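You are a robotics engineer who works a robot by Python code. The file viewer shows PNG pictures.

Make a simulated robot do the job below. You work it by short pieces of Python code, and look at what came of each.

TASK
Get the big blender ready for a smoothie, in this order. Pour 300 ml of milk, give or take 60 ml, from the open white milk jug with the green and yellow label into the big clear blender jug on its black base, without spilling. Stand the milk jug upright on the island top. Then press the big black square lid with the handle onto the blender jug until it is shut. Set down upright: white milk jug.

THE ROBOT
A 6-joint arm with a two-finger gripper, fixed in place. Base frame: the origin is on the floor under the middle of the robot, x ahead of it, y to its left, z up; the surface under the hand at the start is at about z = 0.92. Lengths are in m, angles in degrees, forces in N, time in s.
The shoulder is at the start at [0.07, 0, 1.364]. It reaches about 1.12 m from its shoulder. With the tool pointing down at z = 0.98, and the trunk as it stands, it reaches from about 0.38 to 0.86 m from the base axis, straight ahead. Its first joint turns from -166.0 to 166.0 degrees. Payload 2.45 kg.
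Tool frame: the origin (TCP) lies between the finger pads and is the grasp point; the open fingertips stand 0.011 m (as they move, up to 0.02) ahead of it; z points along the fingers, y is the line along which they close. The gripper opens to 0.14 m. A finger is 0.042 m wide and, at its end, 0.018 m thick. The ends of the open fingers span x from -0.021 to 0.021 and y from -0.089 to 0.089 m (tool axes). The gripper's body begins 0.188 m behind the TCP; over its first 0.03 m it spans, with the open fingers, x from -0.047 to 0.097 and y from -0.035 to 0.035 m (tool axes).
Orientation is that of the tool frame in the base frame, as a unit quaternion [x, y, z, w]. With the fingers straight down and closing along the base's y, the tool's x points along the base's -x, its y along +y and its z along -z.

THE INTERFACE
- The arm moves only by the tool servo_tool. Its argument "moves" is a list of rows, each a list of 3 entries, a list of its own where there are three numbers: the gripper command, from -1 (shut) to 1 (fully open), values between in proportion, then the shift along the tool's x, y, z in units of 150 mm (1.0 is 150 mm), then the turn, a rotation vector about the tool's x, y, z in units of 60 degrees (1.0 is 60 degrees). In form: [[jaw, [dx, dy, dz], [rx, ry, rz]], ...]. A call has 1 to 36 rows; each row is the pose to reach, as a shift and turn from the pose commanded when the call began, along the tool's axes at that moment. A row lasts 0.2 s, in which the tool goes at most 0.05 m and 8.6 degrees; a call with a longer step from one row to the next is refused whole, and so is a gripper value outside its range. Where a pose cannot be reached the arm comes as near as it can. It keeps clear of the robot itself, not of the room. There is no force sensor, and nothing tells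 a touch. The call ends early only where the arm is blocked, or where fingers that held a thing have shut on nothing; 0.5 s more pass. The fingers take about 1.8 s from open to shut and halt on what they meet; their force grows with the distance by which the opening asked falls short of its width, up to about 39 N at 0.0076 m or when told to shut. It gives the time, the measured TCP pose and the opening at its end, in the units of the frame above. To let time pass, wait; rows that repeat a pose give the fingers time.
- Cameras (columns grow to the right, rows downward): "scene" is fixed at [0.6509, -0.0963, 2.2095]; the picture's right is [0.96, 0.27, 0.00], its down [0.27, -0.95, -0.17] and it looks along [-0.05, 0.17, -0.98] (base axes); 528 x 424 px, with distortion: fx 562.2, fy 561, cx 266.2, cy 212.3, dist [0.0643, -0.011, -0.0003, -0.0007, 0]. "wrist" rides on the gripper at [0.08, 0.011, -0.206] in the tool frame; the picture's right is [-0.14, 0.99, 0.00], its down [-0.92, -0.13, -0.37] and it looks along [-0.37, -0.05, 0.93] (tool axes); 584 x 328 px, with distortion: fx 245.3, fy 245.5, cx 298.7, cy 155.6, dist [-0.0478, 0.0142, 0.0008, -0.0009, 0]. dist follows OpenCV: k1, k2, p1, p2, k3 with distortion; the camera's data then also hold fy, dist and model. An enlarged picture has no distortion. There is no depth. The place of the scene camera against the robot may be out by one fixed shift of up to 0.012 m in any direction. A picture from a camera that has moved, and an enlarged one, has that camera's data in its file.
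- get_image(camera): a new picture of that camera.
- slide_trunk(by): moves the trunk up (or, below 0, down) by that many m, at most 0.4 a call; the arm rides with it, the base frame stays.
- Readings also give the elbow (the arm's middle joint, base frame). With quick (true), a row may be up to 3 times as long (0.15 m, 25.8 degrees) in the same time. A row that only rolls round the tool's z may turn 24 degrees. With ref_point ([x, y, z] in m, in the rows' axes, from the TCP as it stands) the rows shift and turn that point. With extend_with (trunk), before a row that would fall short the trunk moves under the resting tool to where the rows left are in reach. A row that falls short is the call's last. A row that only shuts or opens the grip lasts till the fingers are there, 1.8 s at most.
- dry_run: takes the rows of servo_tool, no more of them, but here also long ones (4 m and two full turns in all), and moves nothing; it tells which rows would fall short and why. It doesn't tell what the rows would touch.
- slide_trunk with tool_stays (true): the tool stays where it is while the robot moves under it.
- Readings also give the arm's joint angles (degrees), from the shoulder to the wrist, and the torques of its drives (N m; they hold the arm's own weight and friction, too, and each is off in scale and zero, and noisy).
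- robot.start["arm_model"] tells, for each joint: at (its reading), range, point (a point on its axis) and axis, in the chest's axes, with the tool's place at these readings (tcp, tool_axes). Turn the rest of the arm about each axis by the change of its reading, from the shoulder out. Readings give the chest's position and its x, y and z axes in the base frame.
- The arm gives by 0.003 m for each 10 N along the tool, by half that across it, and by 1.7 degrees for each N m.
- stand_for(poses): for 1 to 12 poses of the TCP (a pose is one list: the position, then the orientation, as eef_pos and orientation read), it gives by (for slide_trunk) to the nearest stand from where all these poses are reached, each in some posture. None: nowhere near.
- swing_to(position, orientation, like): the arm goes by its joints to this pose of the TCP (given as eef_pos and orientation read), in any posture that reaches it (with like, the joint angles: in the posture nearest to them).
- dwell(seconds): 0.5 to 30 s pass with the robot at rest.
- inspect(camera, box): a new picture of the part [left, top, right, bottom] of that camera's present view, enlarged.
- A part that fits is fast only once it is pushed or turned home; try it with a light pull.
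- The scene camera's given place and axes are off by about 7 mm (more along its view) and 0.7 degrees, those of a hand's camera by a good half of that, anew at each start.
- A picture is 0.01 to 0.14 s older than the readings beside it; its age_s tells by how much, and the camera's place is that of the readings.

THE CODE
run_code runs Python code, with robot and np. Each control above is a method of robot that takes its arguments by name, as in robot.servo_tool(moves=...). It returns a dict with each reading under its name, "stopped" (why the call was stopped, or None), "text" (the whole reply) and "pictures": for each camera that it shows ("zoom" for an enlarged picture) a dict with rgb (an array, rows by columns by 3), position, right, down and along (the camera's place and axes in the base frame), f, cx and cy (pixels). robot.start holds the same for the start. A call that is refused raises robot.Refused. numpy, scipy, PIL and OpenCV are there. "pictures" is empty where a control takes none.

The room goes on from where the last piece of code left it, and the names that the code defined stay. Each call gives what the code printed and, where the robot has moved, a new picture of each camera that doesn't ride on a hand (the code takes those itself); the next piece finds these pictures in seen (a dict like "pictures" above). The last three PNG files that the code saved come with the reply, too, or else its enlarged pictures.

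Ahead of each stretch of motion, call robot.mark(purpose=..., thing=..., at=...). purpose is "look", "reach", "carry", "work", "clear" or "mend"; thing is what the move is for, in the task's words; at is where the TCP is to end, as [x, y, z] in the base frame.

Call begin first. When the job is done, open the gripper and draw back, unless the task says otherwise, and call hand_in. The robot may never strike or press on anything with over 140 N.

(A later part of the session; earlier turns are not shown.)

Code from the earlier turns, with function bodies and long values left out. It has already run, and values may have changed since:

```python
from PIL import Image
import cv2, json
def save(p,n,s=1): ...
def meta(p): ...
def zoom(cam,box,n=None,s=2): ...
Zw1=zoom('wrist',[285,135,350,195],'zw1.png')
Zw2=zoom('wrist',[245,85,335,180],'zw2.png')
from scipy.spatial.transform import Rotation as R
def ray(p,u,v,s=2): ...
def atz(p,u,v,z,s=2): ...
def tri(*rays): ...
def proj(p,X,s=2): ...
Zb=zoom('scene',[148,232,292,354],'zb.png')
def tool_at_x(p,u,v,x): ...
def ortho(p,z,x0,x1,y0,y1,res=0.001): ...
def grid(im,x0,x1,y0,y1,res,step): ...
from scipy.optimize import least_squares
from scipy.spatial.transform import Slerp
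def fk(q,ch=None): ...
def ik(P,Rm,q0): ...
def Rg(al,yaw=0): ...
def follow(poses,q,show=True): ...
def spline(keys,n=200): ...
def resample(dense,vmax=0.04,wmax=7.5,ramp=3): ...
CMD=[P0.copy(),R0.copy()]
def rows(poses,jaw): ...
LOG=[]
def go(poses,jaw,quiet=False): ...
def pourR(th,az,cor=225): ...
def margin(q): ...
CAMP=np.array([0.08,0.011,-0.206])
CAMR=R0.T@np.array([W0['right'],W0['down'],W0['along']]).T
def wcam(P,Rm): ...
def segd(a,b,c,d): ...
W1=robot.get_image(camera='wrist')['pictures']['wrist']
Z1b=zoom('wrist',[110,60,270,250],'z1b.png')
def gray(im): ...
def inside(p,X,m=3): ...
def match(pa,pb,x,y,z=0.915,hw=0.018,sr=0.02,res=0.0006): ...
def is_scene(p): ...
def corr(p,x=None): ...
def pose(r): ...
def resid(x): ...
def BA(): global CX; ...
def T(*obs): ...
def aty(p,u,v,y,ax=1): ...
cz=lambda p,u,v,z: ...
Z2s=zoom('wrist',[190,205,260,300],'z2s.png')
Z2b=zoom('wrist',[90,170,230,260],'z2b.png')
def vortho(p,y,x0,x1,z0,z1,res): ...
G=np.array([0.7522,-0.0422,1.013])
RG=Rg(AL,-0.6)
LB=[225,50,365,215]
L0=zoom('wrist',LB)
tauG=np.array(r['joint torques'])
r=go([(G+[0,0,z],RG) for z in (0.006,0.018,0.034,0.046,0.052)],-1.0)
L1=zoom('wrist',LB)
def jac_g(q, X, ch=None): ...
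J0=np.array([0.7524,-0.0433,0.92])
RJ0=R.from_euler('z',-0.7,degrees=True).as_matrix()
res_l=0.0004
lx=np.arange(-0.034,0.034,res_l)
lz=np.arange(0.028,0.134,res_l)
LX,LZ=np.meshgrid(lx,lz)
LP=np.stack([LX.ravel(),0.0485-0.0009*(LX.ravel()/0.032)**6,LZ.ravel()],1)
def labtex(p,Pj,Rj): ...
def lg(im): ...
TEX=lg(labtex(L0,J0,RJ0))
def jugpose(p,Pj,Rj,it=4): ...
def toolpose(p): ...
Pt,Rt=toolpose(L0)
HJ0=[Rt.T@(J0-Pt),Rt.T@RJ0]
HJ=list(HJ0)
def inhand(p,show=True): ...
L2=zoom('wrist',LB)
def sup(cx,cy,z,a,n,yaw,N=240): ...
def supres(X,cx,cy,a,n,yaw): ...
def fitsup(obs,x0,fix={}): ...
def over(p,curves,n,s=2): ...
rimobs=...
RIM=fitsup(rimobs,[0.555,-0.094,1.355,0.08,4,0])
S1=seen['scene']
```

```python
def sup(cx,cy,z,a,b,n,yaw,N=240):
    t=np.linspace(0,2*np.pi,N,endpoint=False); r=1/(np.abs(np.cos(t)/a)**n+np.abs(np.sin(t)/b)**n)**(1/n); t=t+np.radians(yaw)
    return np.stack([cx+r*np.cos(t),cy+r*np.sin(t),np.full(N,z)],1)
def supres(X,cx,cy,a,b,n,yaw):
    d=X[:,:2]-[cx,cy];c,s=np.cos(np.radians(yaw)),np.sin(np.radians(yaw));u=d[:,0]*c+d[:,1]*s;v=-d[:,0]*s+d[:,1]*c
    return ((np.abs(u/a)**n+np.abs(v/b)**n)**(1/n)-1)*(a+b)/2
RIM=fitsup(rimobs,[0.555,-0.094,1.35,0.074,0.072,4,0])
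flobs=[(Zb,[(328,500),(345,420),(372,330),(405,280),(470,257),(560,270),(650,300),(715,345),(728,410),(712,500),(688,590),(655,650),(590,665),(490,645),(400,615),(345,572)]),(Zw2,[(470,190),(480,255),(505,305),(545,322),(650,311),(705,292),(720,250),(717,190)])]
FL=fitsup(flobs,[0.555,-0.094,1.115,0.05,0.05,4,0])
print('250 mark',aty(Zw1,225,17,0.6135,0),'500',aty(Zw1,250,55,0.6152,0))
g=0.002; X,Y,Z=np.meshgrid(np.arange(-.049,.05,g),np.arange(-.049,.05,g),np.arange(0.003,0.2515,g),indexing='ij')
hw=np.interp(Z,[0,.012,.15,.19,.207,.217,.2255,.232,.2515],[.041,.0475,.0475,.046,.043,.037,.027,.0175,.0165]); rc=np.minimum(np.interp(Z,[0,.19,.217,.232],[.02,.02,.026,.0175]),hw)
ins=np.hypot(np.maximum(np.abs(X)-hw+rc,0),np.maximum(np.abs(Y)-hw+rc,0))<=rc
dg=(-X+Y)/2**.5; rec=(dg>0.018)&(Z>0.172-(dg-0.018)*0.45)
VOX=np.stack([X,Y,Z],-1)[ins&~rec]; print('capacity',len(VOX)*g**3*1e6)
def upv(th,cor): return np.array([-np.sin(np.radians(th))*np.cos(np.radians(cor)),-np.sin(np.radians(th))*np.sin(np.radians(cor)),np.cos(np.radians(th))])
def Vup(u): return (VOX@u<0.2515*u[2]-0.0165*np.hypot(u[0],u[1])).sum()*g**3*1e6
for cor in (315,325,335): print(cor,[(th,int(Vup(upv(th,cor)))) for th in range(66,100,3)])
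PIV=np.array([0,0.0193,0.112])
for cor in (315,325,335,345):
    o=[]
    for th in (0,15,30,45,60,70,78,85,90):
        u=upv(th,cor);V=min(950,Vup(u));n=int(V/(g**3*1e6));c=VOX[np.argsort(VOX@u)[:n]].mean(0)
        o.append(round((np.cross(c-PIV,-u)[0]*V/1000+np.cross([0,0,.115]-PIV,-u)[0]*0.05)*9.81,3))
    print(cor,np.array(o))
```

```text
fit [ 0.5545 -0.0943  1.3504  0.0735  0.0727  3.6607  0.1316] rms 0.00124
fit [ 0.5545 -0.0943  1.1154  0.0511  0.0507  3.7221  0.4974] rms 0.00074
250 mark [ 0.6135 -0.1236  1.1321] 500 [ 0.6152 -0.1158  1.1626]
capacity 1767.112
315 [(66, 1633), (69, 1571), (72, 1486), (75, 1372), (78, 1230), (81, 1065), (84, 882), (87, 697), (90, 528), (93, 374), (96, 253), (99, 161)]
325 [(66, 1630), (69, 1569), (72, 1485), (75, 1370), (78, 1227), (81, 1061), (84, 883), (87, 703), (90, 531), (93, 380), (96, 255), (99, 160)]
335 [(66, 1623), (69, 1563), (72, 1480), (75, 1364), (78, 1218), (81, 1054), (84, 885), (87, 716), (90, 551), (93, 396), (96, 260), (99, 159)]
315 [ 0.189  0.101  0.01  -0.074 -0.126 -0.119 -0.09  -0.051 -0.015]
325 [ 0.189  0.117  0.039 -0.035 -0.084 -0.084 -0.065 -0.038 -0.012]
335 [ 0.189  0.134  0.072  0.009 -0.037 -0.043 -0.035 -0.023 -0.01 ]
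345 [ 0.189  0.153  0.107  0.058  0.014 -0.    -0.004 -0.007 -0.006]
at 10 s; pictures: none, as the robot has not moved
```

```python
from scipy.spatial import cKDTree
from scipy import ndimage
BC=np.array([0.5545,-0.0943])
bl=[sup(*BC,z,a,a,3.7,0,120) for z,a in zip(np.linspace(1.10,1.351,64),np.linspace(.058,.0745,64))]+[sup(*BC,z,.09,.088,6,0,120) for z in np.arange(.92,1.11,.01)]
bl.append(np.array([[BC[0]+r_*.7071+w*.7071,BC[1]+r_*.7071-w*.7071,z] for r_ in np.linspace(.08,.143,16) for w in(-.012,0,.012) for z in np.linspace(1.14,1.353,50)]))
BT=cKDTree(np.vstack(bl))
shell=ins&~ndimage.binary_erosion(ins); JS=(np.stack([X,Y,Z],-1)[shell])[::5]*[1.02,1.02,1]
FG=np.array([[x,s*(0.035+(z+0.188)*0.22-t),z] for x in(-.021,.021) for s in(-1,1) for t in (0,.018) for z in np.linspace(-.188,.015,25)]+[[x,y,z] for x in np.linspace(-.047,.097,8) for y in(-.04,0,.04) for z in (-.188,-.23)]+[[.05*np.cos(a),.05*np.sin(a),z] for a in np.arange(0,6.2,.5) for z in(-.25,-.3,-.35)])
def jug_of(P,Rm): return P+Rm@HJ[0],Rm@HJ[1]
def tool_of(Pj,Rj): Rm=Rj@HJ[1].T; return Pj-Rm@HJ[0],Rm
def lip_of(Pj,Rj):
    a=Rj[:,2]; d=np.array([0,0,-1.])+a*a[2]; d/=np.linalg.norm(d)+1e-9; return Pj+a*0.2515+d*0.017
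def clear(P,Rm):
    Pj,Rj=jug_of(P,Rm); return BT.query(JS@Rj.T+Pj)[0].min(),BT.query(FG@Rm.T+P)[0].min()
COR=328;AZ=0
def pourpose(th,lip,az=None):
    Rj,h=pourR(th,AZ if az is None else az,COR); Pj=np.array(lip)-lip_of(np.zeros(3),Rj); return tool_of(Pj,Rj)
def lipat(th): return np.array([np.interp(th,[72,80,100],[0.526,0.533,0.533]),-0.061,np.interp(th,[72,80,90,100],[1.428,1.416,1.405,1.395])])
def report(ps,q):
    for P,Rm in ps:
        q,e=ik(P,Rm,q);Pj,Rj=jug_of(P,Rm)
        print(P.round(3),'th %.0f'%np.degrees(np.arccos(min(1,Rj[2,2]))),'u',Rj[2].round(2),'lip',lip_of(Pj,Rj).round(3),'clr',np.round(clear(P,Rm),3),q.round(),round(e,3))
    return q
E=pourpose(72,lipat(72)); sl=Slerp([0,1],R.from_matrix([RG,E[1]])); Rf=lambda f:sl(f).as_matrix()
keys=[tuple(CMD),(np.array([0.755,0.03,1.17]),Rf(0.01)),(np.array([0.675,0.115,1.25]),Rf(0.08)),(np.array([0.53,0.10,1.31]),Rf(0.33)),(np.array([0.42,0.025,1.365]),Rf(0.7)),E]
p4=resample(spline(keys),vmax=0.03,wmax=5,ramp=4); print(len(p4))
q=report(p4,LOG[-1]['joint angles']); print()
q=report([pourpose(t,lipat(t)) for t in (76,80,85,90,95,100)],q)
for t in (72,85,92): print(proj(wcam(*pourpose(t,lipat(t))),sup(*BC,1.14,.055,.055,3.7,0,8),1).round().tolist())
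print(robot.dry_run(moves=rows(p4+[pourpose(t,lipat(t)) for t in (80,88,96)],-1))['text'])
```

```text
28
[ 0.753 -0.038  1.071] th 8 u [0.   0.13 0.99] lip [ 0.752 -0.076  1.224] clr [0.044 0.028] [-19.  72.   0.  59. -54.  83. 134.] 0.0
[ 0.753 -0.031  1.084] th 8 u [0.   0.13 0.99] lip [ 0.753 -0.068  1.237] clr [0.042 0.027] [-19.  71.   0.  58. -54.  84. 133.] 0.0
[ 0.754 -0.019  1.103] th 8 u [-0.    0.13  0.99] lip [ 0.754 -0.056  1.255] clr [0.043 0.021] [-20.  70.   0.  57. -53.  86. 132.] 0.0
[ 0.755 -0.003  1.128] th 8 u [-0.    0.13  0.99] lip [ 0.756 -0.04   1.28 ] clr [0.043 0.017] [-21.  69.   0.  56. -53.  88. 130.] 0.0
[0.755 0.015 1.152] th 8 u [-0.01  0.14  0.99] lip [ 0.757 -0.022  1.304] clr [0.043 0.013] [-23.  68.   0.  54. -52.  91. 128.] 0.0
[0.755 0.034 1.174] th 8 u [-0.01  0.14  0.99] lip [ 0.758 -0.004  1.327] clr [0.043 0.017] [-24.  67.   0.  52. -51.  94. 126.] 0.0
[0.747 0.055 1.193] th 8 u [-0.02  0.14  0.99] lip [0.753 0.018 1.345] clr [0.041 0.026] [-26.  66.   0.  51. -50.  96. 125.] 0.0
[0.733 0.076 1.209] th 8 u [-0.03  0.14  0.99] lip [0.743 0.038 1.361] clr [0.04  0.037] [-28.  64.   0.  52. -49.  98. 125.] 0.0
[0.715 0.095 1.223] th 9 u [-0.05  0.14  0.99] lip [0.729 0.057 1.375] clr [0.042 0.055] [-29.  62.   0.  55. -48.  99. 125.] 0.0
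[0.694 0.11  1.238] th 10 u [-0.07  0.15  0.99] lip [0.714 0.072 1.389] clr [0.042 0.07 ] [-31.  59.   0.  58. -47. 100. 125.] 0.0
[0.67  0.115 1.253] th 11 u [-0.1   0.16  0.98] lip [0.696 0.078 1.404] clr [0.04  0.082] [-32.  55.   0.  64. -46.  99. 125.] 0.0
[0.643 0.114 1.267] th 13 u [-0.14  0.16  0.98] lip [0.678 0.078 1.415] clr [0.038 0.094] [-33.  50.   0.  70. -44.  98. 125.] 0.0
[0.616 0.112 1.278] th 15 u [-0.19  0.18  0.97] lip [0.66  0.077 1.424] clr [0.038 0.085] [-34.  46.   0.  76. -43.  98. 124.] 0.0
[0.588 0.109 1.288] th 18 u [-0.24  0.19  0.95] lip [0.643 0.074 1.431] clr [0.038 0.077] [-35.  42.   0.  81. -41.  97. 122.] 0.0
[0.56  0.105 1.298] th 21 u [-0.3   0.21  0.93] lip [0.625 0.072 1.437] clr [0.043 0.078] [-36.  39.   0.  86. -40.  96. 119.] 0.0
[0.533 0.101 1.309] th 25 u [-0.36  0.23  0.9 ] lip [0.609 0.068 1.442] clr [0.054 0.083] [-37.  35.   0.  91. -39.  96. 116.] 0.0
[0.508 0.093 1.32 ] th 30 u [-0.43  0.25  0.87] lip [0.595 0.062 1.447] clr [0.056 0.091] [-37.  31.   0.  95. -37.  96. 112.] 0.0
[0.486 0.082 1.331] th 34 u [-0.49  0.28  0.83] lip [0.583 0.053 1.45 ] clr [0.05 0.09] [-37.  28.   0.  99. -36.  96. 107.] 0.0
[0.466 0.068 1.341] th 39 u [-0.55  0.3   0.78] lip [0.573 0.041 1.452] clr [0.042 0.087] [-37.  24.   0. 102. -36.  96. 102.] 0.0
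[0.448 0.054 1.35 ] th 43 u [-0.6   0.33  0.73] lip [0.565 0.029 1.452] clr [0.033 0.077] [-36.  21.   0. 106. -35.  96.  97.] 0.0
[0.432 0.038 1.358] th 48 u [-0.65  0.36  0.67] lip [0.557 0.017 1.451] clr [0.025 0.068] [-36.  18.   0. 108. -35.  96.  92.] 0.0
[0.418 0.023 1.366] th 52 u [-0.69  0.38  0.61] lip [0.55  0.004 1.449] clr [0.02  0.063] [-35.  16.   0. 111. -34.  96.  86.] 0.0
[0.405 0.006 1.374] th 57 u [-0.73  0.41  0.55] lip [ 0.544 -0.008  1.445] clr [0.017 0.061] [-33.  13.   0. 113. -35.  96.  81.] 0.0
[ 0.394 -0.012  1.381] th 61 u [-0.76  0.44  0.49] lip [ 0.538 -0.022  1.442] clr [0.016 0.062] [-32.  11.   0. 115. -35.  96.  75.] 0.0
[ 0.384 -0.031  1.387] th 65 u [-0.78  0.46  0.42] lip [ 0.533 -0.037  1.437] clr [0.018 0.066] [-30.   9.   0. 117. -35.  96.  69.] 0.0
[ 0.378 -0.046  1.392] th 69 u [-0.8   0.48  0.36] lip [ 0.529 -0.049  1.433] clr [0.019 0.07 ] [-28.   7.   0. 118. -36.  96.  64.] 0.0
[ 0.374 -0.057  1.395] th 71 u [-0.8   0.5   0.33] lip [ 0.527 -0.057  1.43 ] clr [0.019 0.074] [-27.   6.   0. 119. -37.  96.  61.] 0.0
[ 0.372 -0.062  1.396] th 72 u [-0.81  0.5   0.31] lip [ 0.526 -0.061  1.428] clr [0.019 0.075] [-26.   6.   0. 119. -37.  96.  59.] 0.0

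[ 0.374 -0.062  1.401] th 76 u [-0.82  0.51  0.24] lip [ 0.53  -0.061  1.422] clr [0.017 0.077] [-26.   8.   0. 117. -36.  98.  55.] 0.0
[ 0.376 -0.062  1.406] th 80 u [-0.84  0.52  0.17] lip [ 0.533 -0.061  1.416] clr [0.015 0.078] [-25.  10.   0. 115. -36. 101.  51.] 0.0
[ 0.376 -0.062  1.414] th 85 u [-0.84  0.53  0.09] lip [ 0.533 -0.061  1.41 ] clr [0.016 0.083] [-24.  11.   0. 113. -36. 103.  47.] 0.0
[ 0.377 -0.062  1.422] th 90 u [-0.85  0.53 -0.  ] lip [ 0.533 -0.061  1.405] clr [0.016 0.087] [-23.  13.   0. 111. -36. 106.  43.] 0.0
[ 0.379 -0.062  1.431] th 95 u [-0.84  0.53 -0.09] lip [ 0.533 -0.061  1.4  ] clr [0.018 0.091] [-23.  15.   0. 109. -36. 109.  38.] 0.0
[ 0.382 -0.062  1.439] th 100 u [-0.84  0.52 -0.17] lip [ 0.533 -0.061  1.395] clr [0.018 0.095] [-22.  17.   0. 107. -36. 112.  34.] 0.0
[[469.0, 228.0], [501.0, 228.0], [500.0, 200.0], [483.0, 171.0], [448.0, 167.0], [423.0, 173.0], [427.0, 196.0], [440.0, 219.0]]
[[467.0, 271.0], [501.0, 275.0], [503.0, 245.0], [488.0, 212.0], [454.0, 203.0], [427.0, 206.0], [427.0, 231.0], [438.0, 257.0]]
[[465.0, 296.0], [499.0, 303.0], [503.0, 271.0], [490.0, 236.0], [456.0, 224.0], [429.0, 225.0], [427.0, 251.0], [435.0, 279.0]]
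every row is in reach
at 10 s; pictures: scene
```

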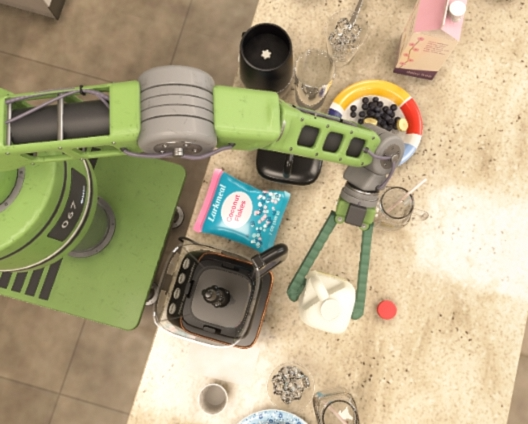

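```python
E=pourpose(64,[0.519,-0.061,1.452]); sl=Slerp([0,1],R.from_matrix([RG,E[1]]))
keys=[tuple(CMD),(np.array([0.766,0.03,1.17]),Rf(0.01)),(np.array([0.68,0.115,1.25]),Rf(0.08)),(np.array([0.53,0.10,1.315]),Rf(0.33)),(np.array([0.42,0.025,1.372]),Rf(0.7)),E]
p4=resample(spline(keys),vmax=0.028,wmax=4.5,ramp=5); print(len(p4),np.array([clear(*p) for p in p4]).T.round(3))
robot.mark(purpose='carry',thing='white milk jug',at=E[0].tolist())
r=go(p4,-1.0)
L3=zoom('wrist',LB); Pj,Rj=inhand(L3)
W4=robot.get_image(camera='wrist')['pictures']['wrist']; save(W4,'w4.png',2)
Z5=zoom('scene',[40,190,290,370]); 
ring=lambda Pj,Rj:np.array([[.0178*np.cos(a),.0178*np.sin(a),.2515] for a in np.arange(0,6.28,.3)])@Rj.T+Pj
over(Z5,[ring(Pj,Rj),sup(*RIM,N=60)],'z5.png');
```

```text
31 [[0.045 0.046 0.048 0.051 0.054 0.054 0.054 0.05  0.047 0.047 0.045 0.043 0.039 0.039 0.039 0.039 0.045 0.056 0.059 0.054 0.047 0.04  0.033 0.029
  0.026 0.027 0.029 0.031 0.032 0.033 0.034]
 [0.029 0.032 0.03  0.028 0.026 0.022 0.026 0.033 0.039 0.051 0.065 0.076 0.084 0.096 0.084 0.077 0.078 0.082 0.091 0.092 0.089 0.078 0.069 0.062
  0.058 0.057 0.057 0.06  0.063 0.066 0.067]]
t 17.0 stopped None pos [0.3709, -0.0629, 1.3982] dpos [-0.0004 -0.0011 -0.0007] drot [ 0.07 -0.15 -0.1 ] gap 0.1043 
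 q [-28.2, 1.8, 0.0, 122.5, -38.3, 93.5, 65.5] tau [-0.99, -13.24, -1.36, -14.4, -3.0, 2.45, 0.12] chest [0.0401, -0.0004, 1.3645] []
cc 0.969 turn in hand [0.05 8.22 0.  ] pivot xz [-0.0095 -0.0254] bottom [ 0.2844 -0.0601  1.3579] up [ 0.8991 -0.0083  0.4377] mouth [ 0.5105 -0.0622  1.468 ]
at 17 s; pictures: scene, w4.png, z5.png
```

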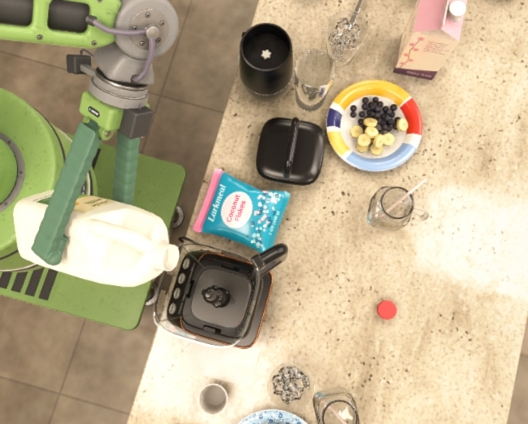

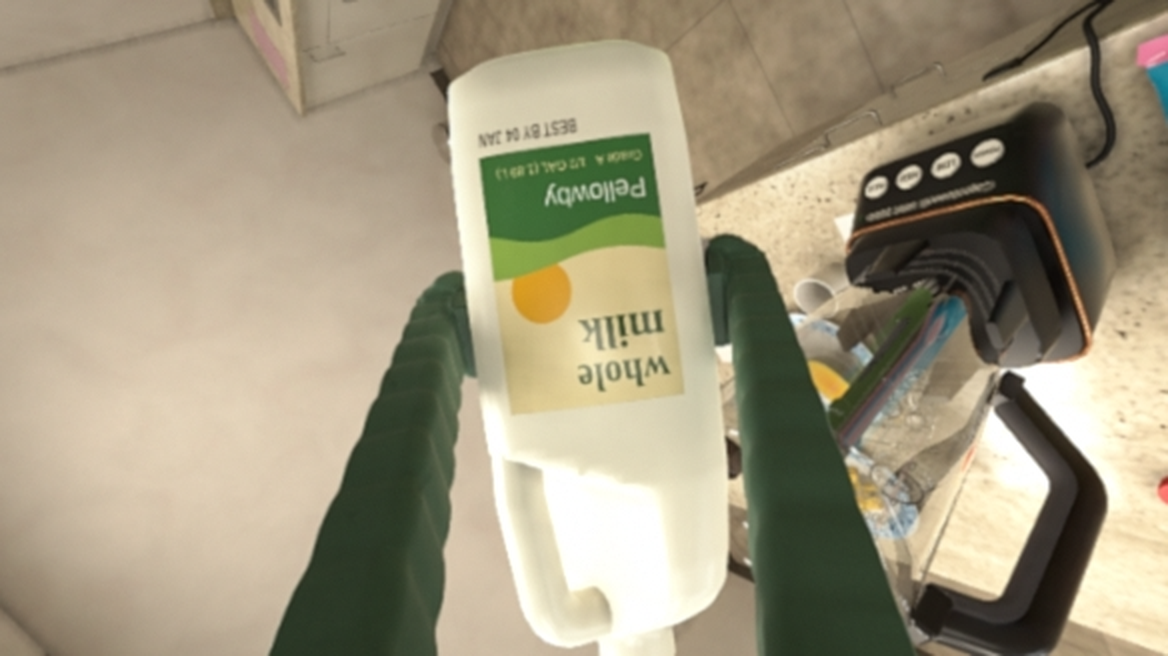

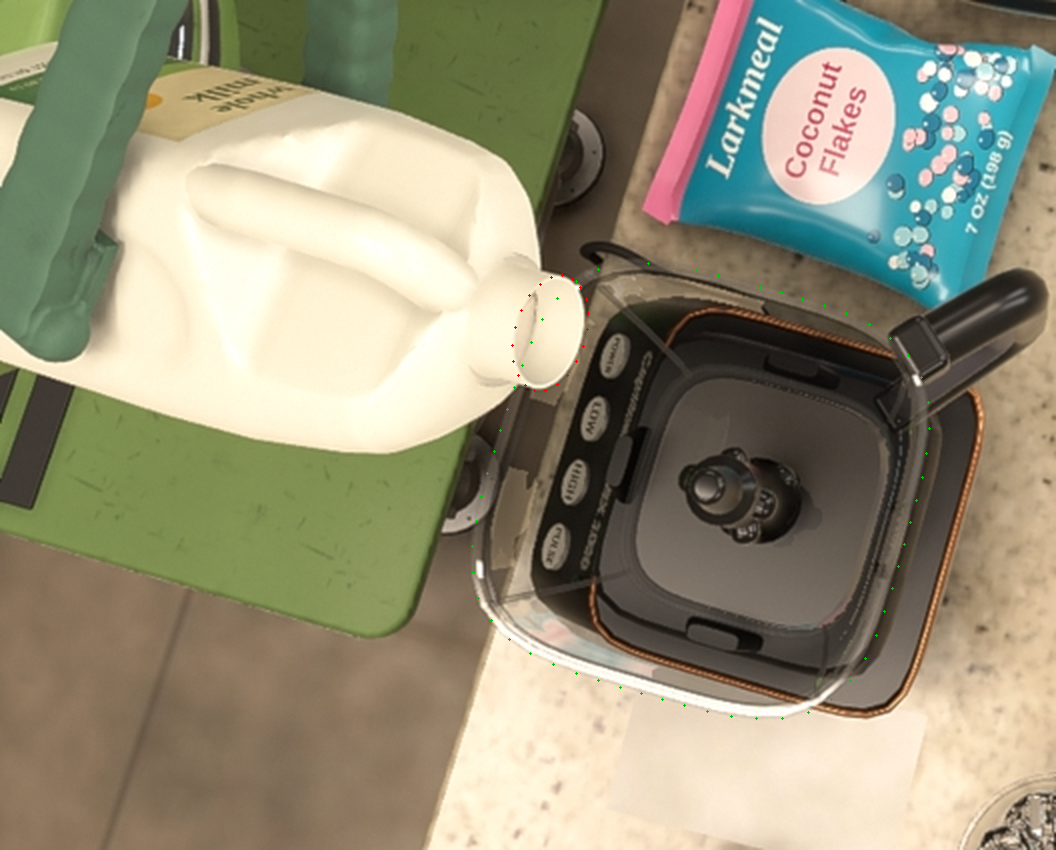

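```python
SB=[178,260,266,331]; WB=[400,115,540,235]
SF0=zoom('scene',SB); WF0=zoom('wrist',WB)
wall=lambda z: np.interp(z,[1.115,1.14,1.163,1.24],[0.051,0.053,0.058,0.064])
save(SF0,'a.png',2); save(WF0,'b.png',2)
over(WF0,[sup(*BC,z,wall(z),wall(z),3.7,0,80) for z in (1.115,1.14,1.163)],'c.png');
print('wall outer',[aty(Z2b,*uv,-0.12).round(4) for uv in [(329,210),(321,330),(316,400),(300,455),(281,495),(270,570),(256,650)]])
print('tab top',aty(Z2b,490,470,-0.032),aty(Z2s,520,148,0.618,0))
print(jac_g(r['joint angles'],Pj+Rj@[0.012,-0.007,0.07]))
```

```text
wall outer [array([ 0.4533, -0.12  ,  1.0856]), array([ 0.4525, -0.12  ,  1.1123]), array([ 0.4519, -0.12  ,  1.1275]), array([ 0.4487, -0.12  ,  1.1389]), array([ 0.4446, -0.12  ,  1.147 ]), array([ 0.4428, -0.12  ,  1.1625]), array([ 0.4403, -0.12  ,  1.1788])]
tab top [ 0.5564 -0.032   1.144 ] [ 0.618  -0.0905  1.1444]
[-0.0001 -2.1798 -0.0001 -1.6558 -1.5197  1.9596 -0.1302]
at 17 s; pictures: a.png, b.png, c.png
```

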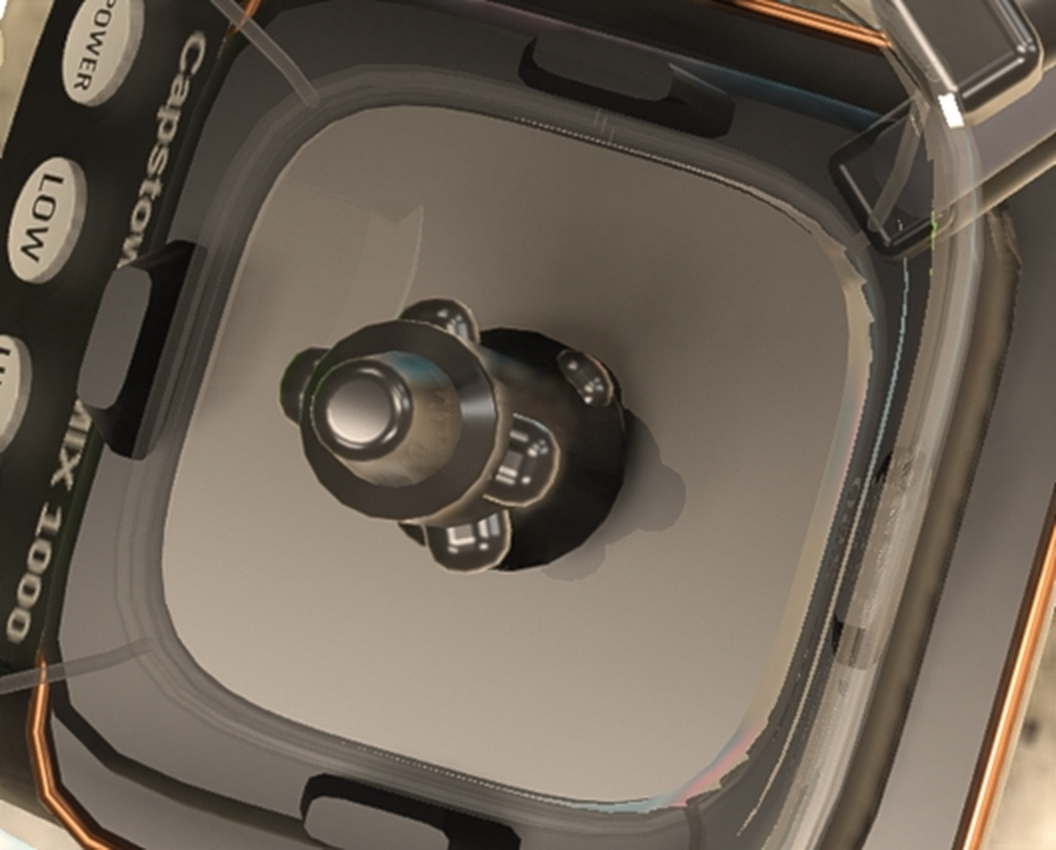

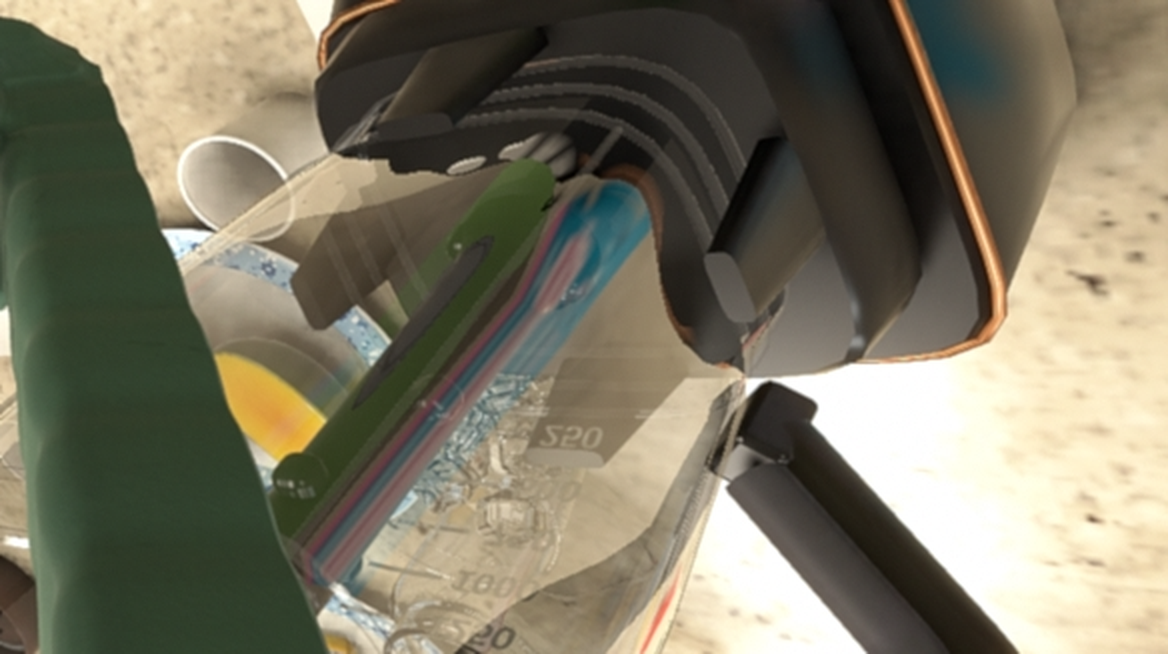

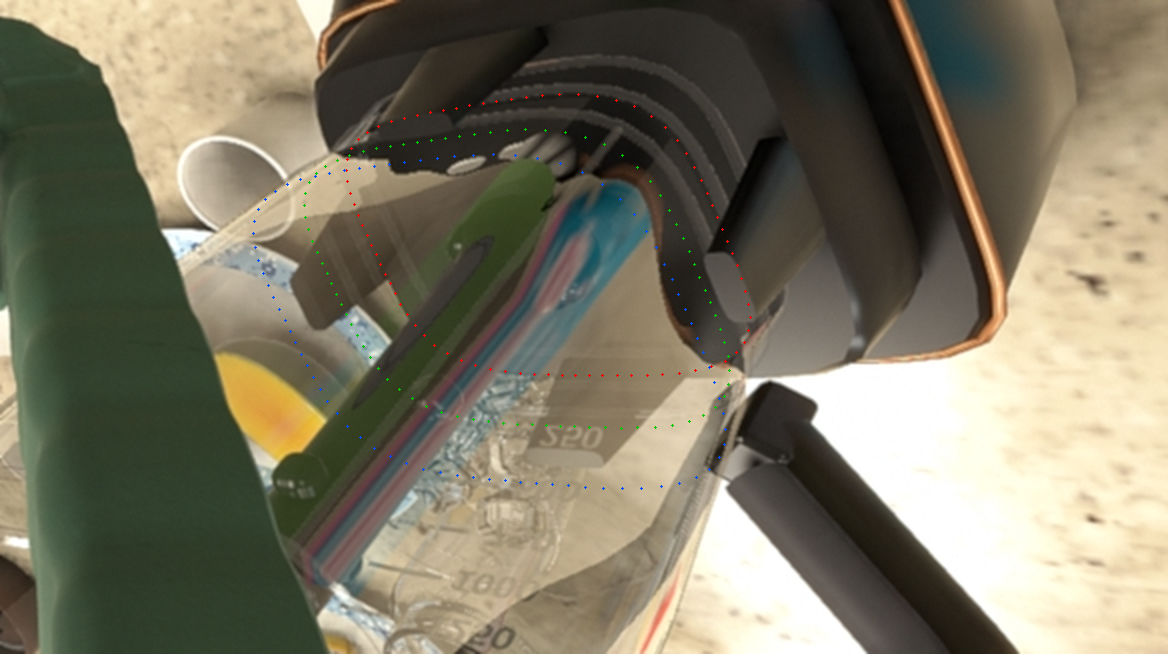

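```python
SB=[174,256,272,336]; WB=[400,175,540,305]
def lum(im): return im.astype(np.float32).mean(2)
def floorstat(p):
    o=lum(ortho(corr(p),1.115,BC[0]-.05,BC[0]+.05,BC[1]-.05,BC[1]+.05,0.001))
    yy,xx=np.mgrid[:o.shape[0],:o.shape[1]]; m=(np.abs(xx-50)**3.7+np.abs(yy-50)**3.7<44**3.7)
    return int((o[m]>205).sum()),float(np.median(o[m]))
def outline(p,z0=1.115):
    ang=np.radians(np.arange(0,360,3)); rr=np.arange(0.036,0.066,0.0001)
    X=np.stack([BC[0]+np.outer(np.cos(ang),rr),BC[1]+np.outer(np.sin(ang),rr),np.full((len(ang),len(rr)),z0)],-1)
    k=1/(np.abs(np.cos(ang))**3.7+np.abs(np.sin(ang))**3.7)**(1/3.7); X[...,:2]=BC+(X[...,:2]-BC)*k[:,None,None]
    uv=proj(corr(p),X.reshape(-1,3),1).astype(np.float32); I=cv2.remap(lum(p['rgb']),uv[:,0].reshape(X.shape[:2]),uv[:,1].reshape(X.shape[:2]),cv2.INTER_LINEAR)
    Gd=ndimage.gaussian_filter1d(I,4,axis=1,order=1); j=Gd.argmin(1); E_=X[np.arange(len(ang)),j]
    s=least_squares(lambda x:supres(E_,x[0],x[1],x[2],x[3],x[4],0.1),[*BC,.053,.053,3.7],loss='cauchy',f_scale=0.0003)
    return s.x,E_
SF0=zoom('scene',SB); print(floorstat(SF0))
HIST=[]; TH=64
def snap(t):
    a=zoom('scene',SB); b=zoom('wrist',WB); HIST.append((t,TH,a,b)); return a,b
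robot.mark(purpose='work',thing='pour milk into the blender jug',at=pourpose(86,lipat(86))[0].tolist())
def lipat(th): return np.array([np.interp(th,[64,72,78,100],[0.519,0.528,0.533,0.533]),-0.061,np.interp(th,[64,72,80,90,100],[1.452,1.430,1.416,1.405,1.395])])
def tilt(ths,quiet=True):
    global TH
    r=go([pourpose(t,lipat(t)) for t in ths],-1.0,quiet); TH=ths[-1]; return r
r=tilt([65,66.8,69,71,72.8,74.2,75.2,76],False)
while True:
    a=zoom('scene',SB); st=floorstat(a); print(r['time'],round(TH,1),st,r['joint torques'])
    if st[0]>12 or TH>92 or r['stopped']: break
    r=tilt([TH+0.6,TH+1.2])
a,b=snap(r['time']); print(floorstat(a),outline(a)[0])
save(a,'a.png',2); save(b,'b.png',2); zoom('scene',[120,220,290,360],'c.png');
```

```text
(7, 105.33333587646484)
t 19.3 stopped None pos [0.3765, -0.0648, 1.4009] dpos [ 0.0006 -0.0026 -0.0005] drot [0.3  0.16 0.12] gap 0.1042 
 q [-25.6, 7.1, 0.0, 117.8, -36.7, 97.8, 54.8] tau [-1.39, -16.71, -1.39, -12.84, -2.92, 2.66, 0.17] chest [0.0404, -0.0004, 1.3645] []
19.3 76 (3, 105.66666412353516) [-1.39, -16.71, -1.39, -12.84, -2.92, 2.66, 0.17]
20.1 77.2 (1, 103.33333587646484) [-0.91, -16.36, -1.37, -13.36, -2.88, 2.55, 0.15]
21.1 78.4 (2, 103.66666412353516) [-1.55, -17.09, -1.2, -13.27, -2.96, 2.57, 0.16]
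21.8 79.6 (0, 103.33333587646484) [-0.58, -16.73, -1.16, -13.56, -2.81, 2.6, 0.17]
22.9 80.8 (1264, 118.0) [-1.53, -17.33, -1.2, -13.04, -2.93, 2.55, 0.22]
(1163, 117.33333587646484) [ 0.5561 -0.0889  0.0514  0.0548  4.2255]
at 24 s; pictures: scene, a.png, b.png, c.png
```

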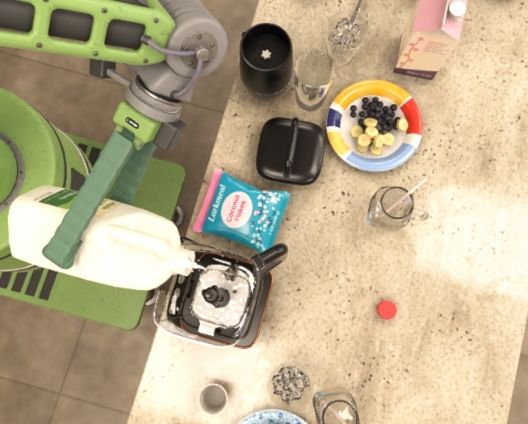

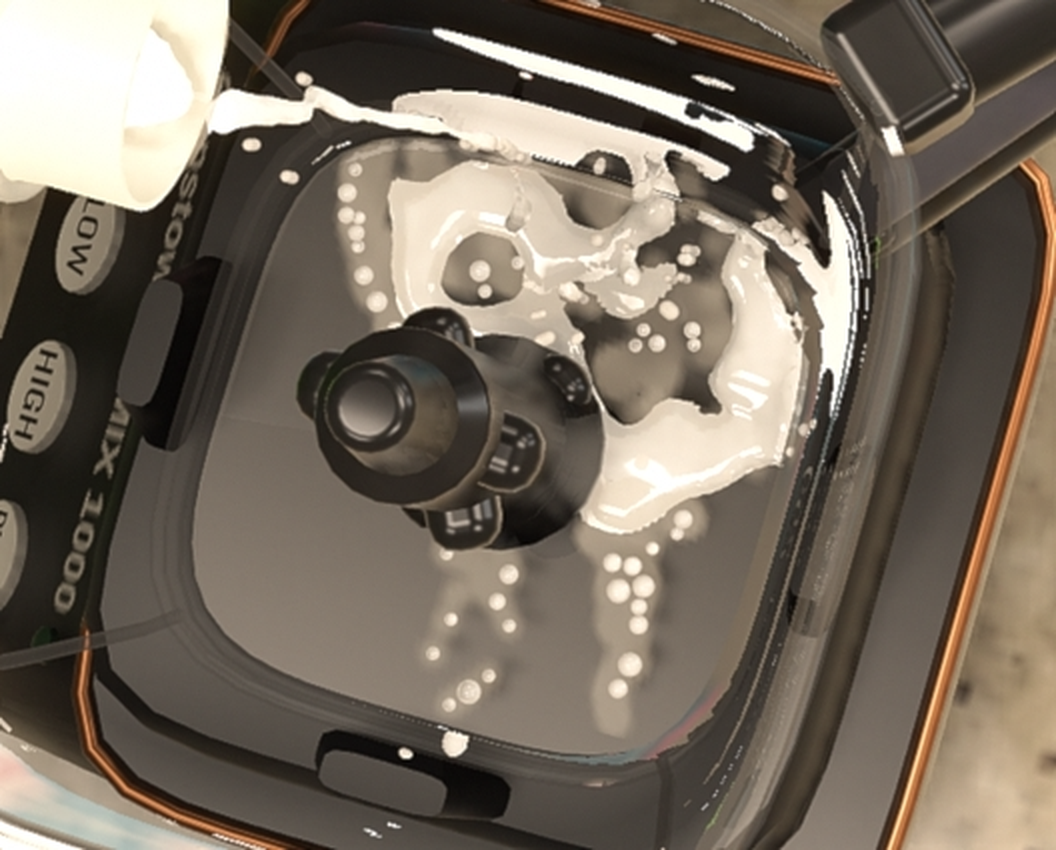

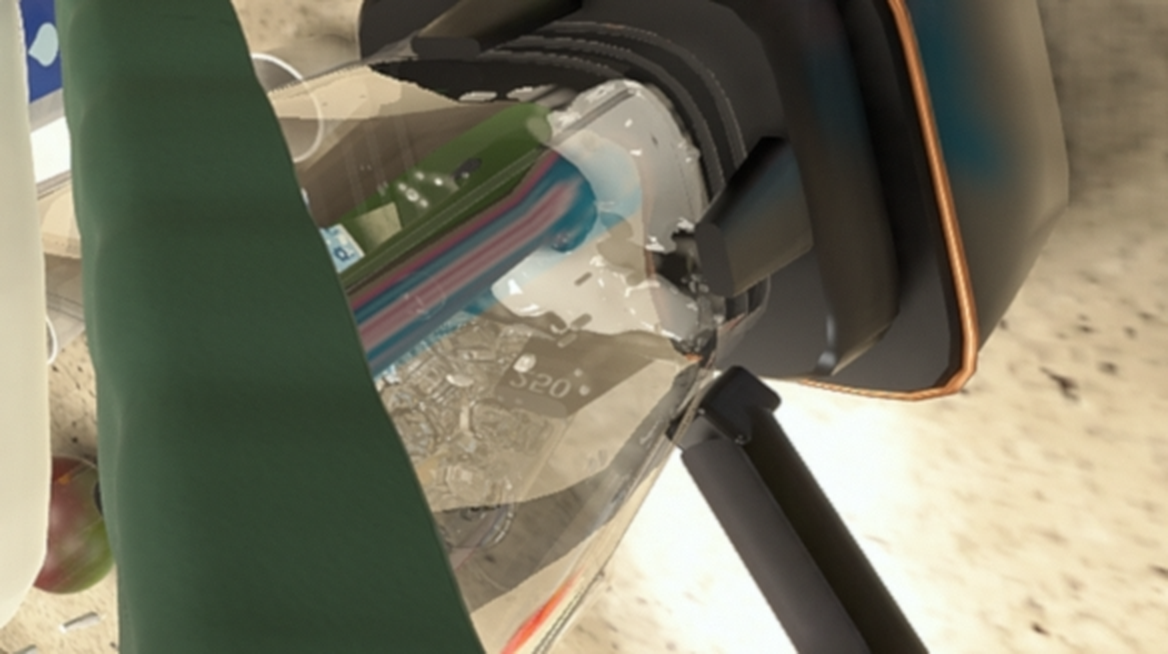

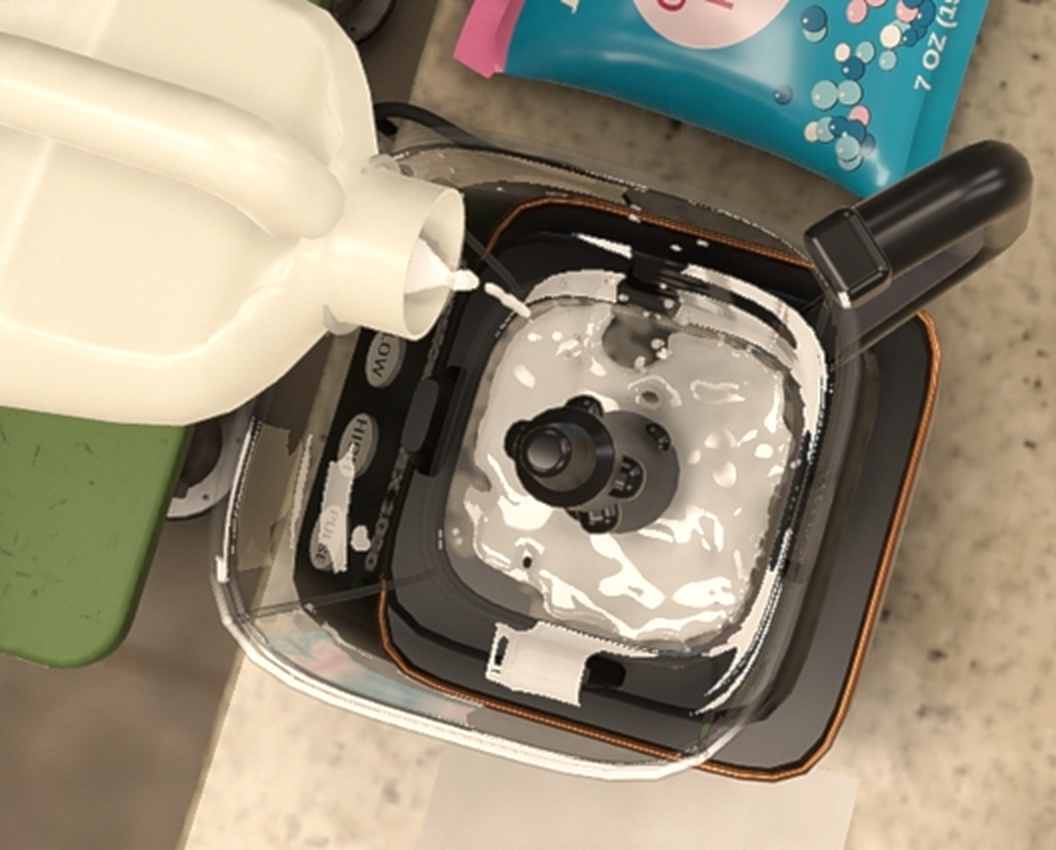

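```python
snap(-1)
r=tilt(list(np.linspace(80.8,83.2,7)[1:]),False); snap(r['time'])
r=robot.dwell(seconds=1.5); print(r['time'],r['joint torques']); snap(r['time'])
def sheet(hs,n):
    Image.fromarray(np.hstack([np.vstack([np.pad(h[2]['rgb'],((0,0),(0,56),(0,0))),h[3]['rgb']]) for h in hs])).save(n)
sheet(HIST[-3:],'c.png'); save(HIST[-1][2],'a.png',2); save(HIST[-1][3],'b.png',2)
```

```text
t 30.2 stopped None pos [0.3768, -0.0633, 1.411] dpos [ 0.0007 -0.0011  0.0004] drot [ 0.06 -0.24  0.19] gap 0.1042 
 q [-24.5, 9.9, 0.0, 114.7, -36.1, 101.8, 48.6] tau [-0.36, -16.81, -1.31, -13.0, -2.88, 2.56, 0.17] chest [0.0402, -0.0003, 1.3645] []
32.0 [-1.1, -16.97, -1.49, -13.32, -2.74, 2.55, 0.17]
at 32 s; pictures: scene, c.png, a.png, b.png
```

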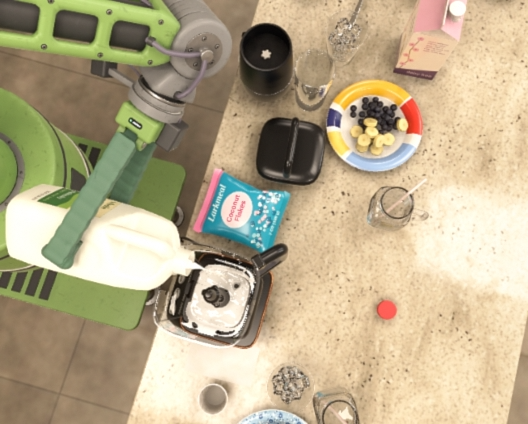

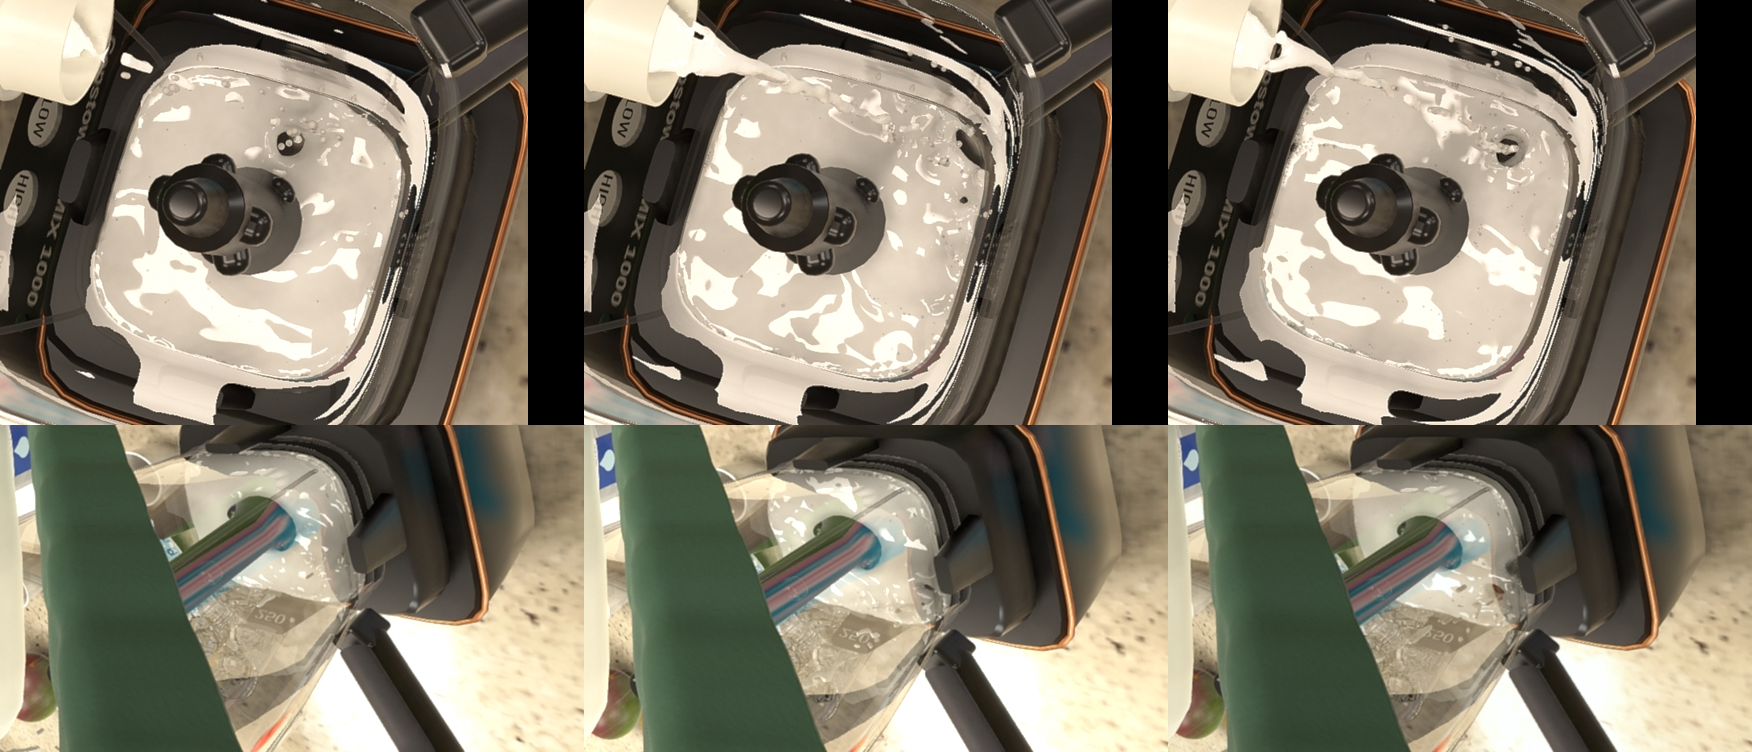

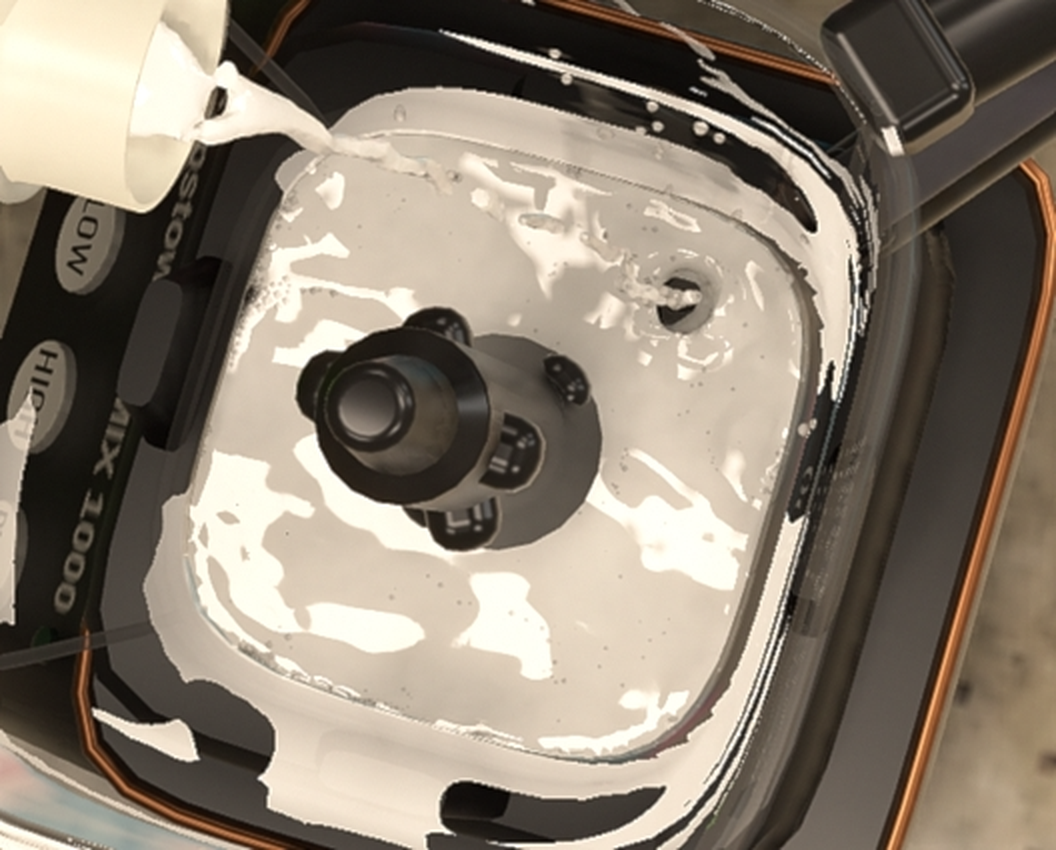

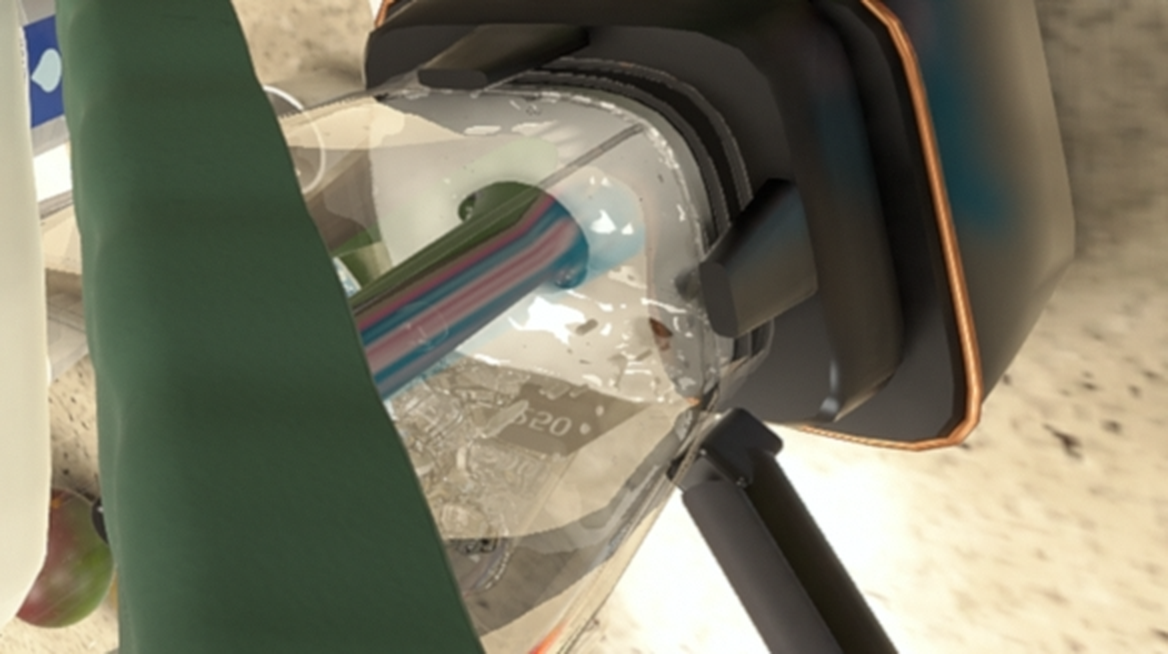

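```python
snap(-1)
ain=lambda z: np.interp(z,[1.10,1.1285,1.1445,1.157,1.24],[0.051,0.0513,0.0552,0.0562,0.063])
WZ=np.arange(1.17,1.10,-0.00025); WY=np.arange(-0.04,0.04,0.00025)
def wallimg(p):
    Yy,Zz=np.meshgrid(WY,WZ); a=ain(Zz); Xx=a*(1-np.abs(Yy/a)**3.7)**(1/3.7)
    uv=proj(corr(p),np.stack([BC[0]+Xx.ravel(),BC[1]+Yy.ravel(),Zz.ravel()],1),1).astype(np.float32)
    return cv2.remap(p['rgb'],uv[:,0].reshape(Zz.shape),uv[:,1].reshape(Zz.shape),cv2.INTER_CUBIC)
def walllab(p):
    im=wallimg(p).copy()
    for z in np.arange(1.11,1.165,0.01):
        v=int(round((1.17-z)/0.00025)); cv2.line(im,(0,v),(25,v),(255,0,0),1);cv2.line(im,(295,v),(320,v),(255,0,0),1); cv2.putText(im,'%.2f'%z,(27,v+4),0,0.4,(255,0,0),1)
    return im
def level(p):
    I=lum(wallimg(p))[:,(WY>-0.012)&(WY<0.012)]; pr=np.median(I,1); gq=ndimage.gaussian_filter1d(pr,3,order=1); gq[WZ>1.1455]=0; j=gq.argmax(); return round(WZ[j],4),round(float(gq[j]),1)
ps=[WF0]+[h[3] for h in HIST]
Image.fromarray(np.vstack([np.hstack([walllab(p) for p in ps[:3]]),np.hstack([walllab(p) for p in ps[3:6]])])).resize((1440,840),Image.LANCZOS).save('a.png')
print([level(p) for p in ps]); sheet(HIST[-1:],'b.png')
```

```text
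[(np.float64(1.1407), 1.3), (np.float64(1.1107), 4.1), (np.float64(1.1165), 6.4), (np.float64(1.1212), 5.2), (np.float64(1.1227), 5.2), (np.float64(1.1267), 5.7)]
at 37 s; pictures: a.png, b.png
```

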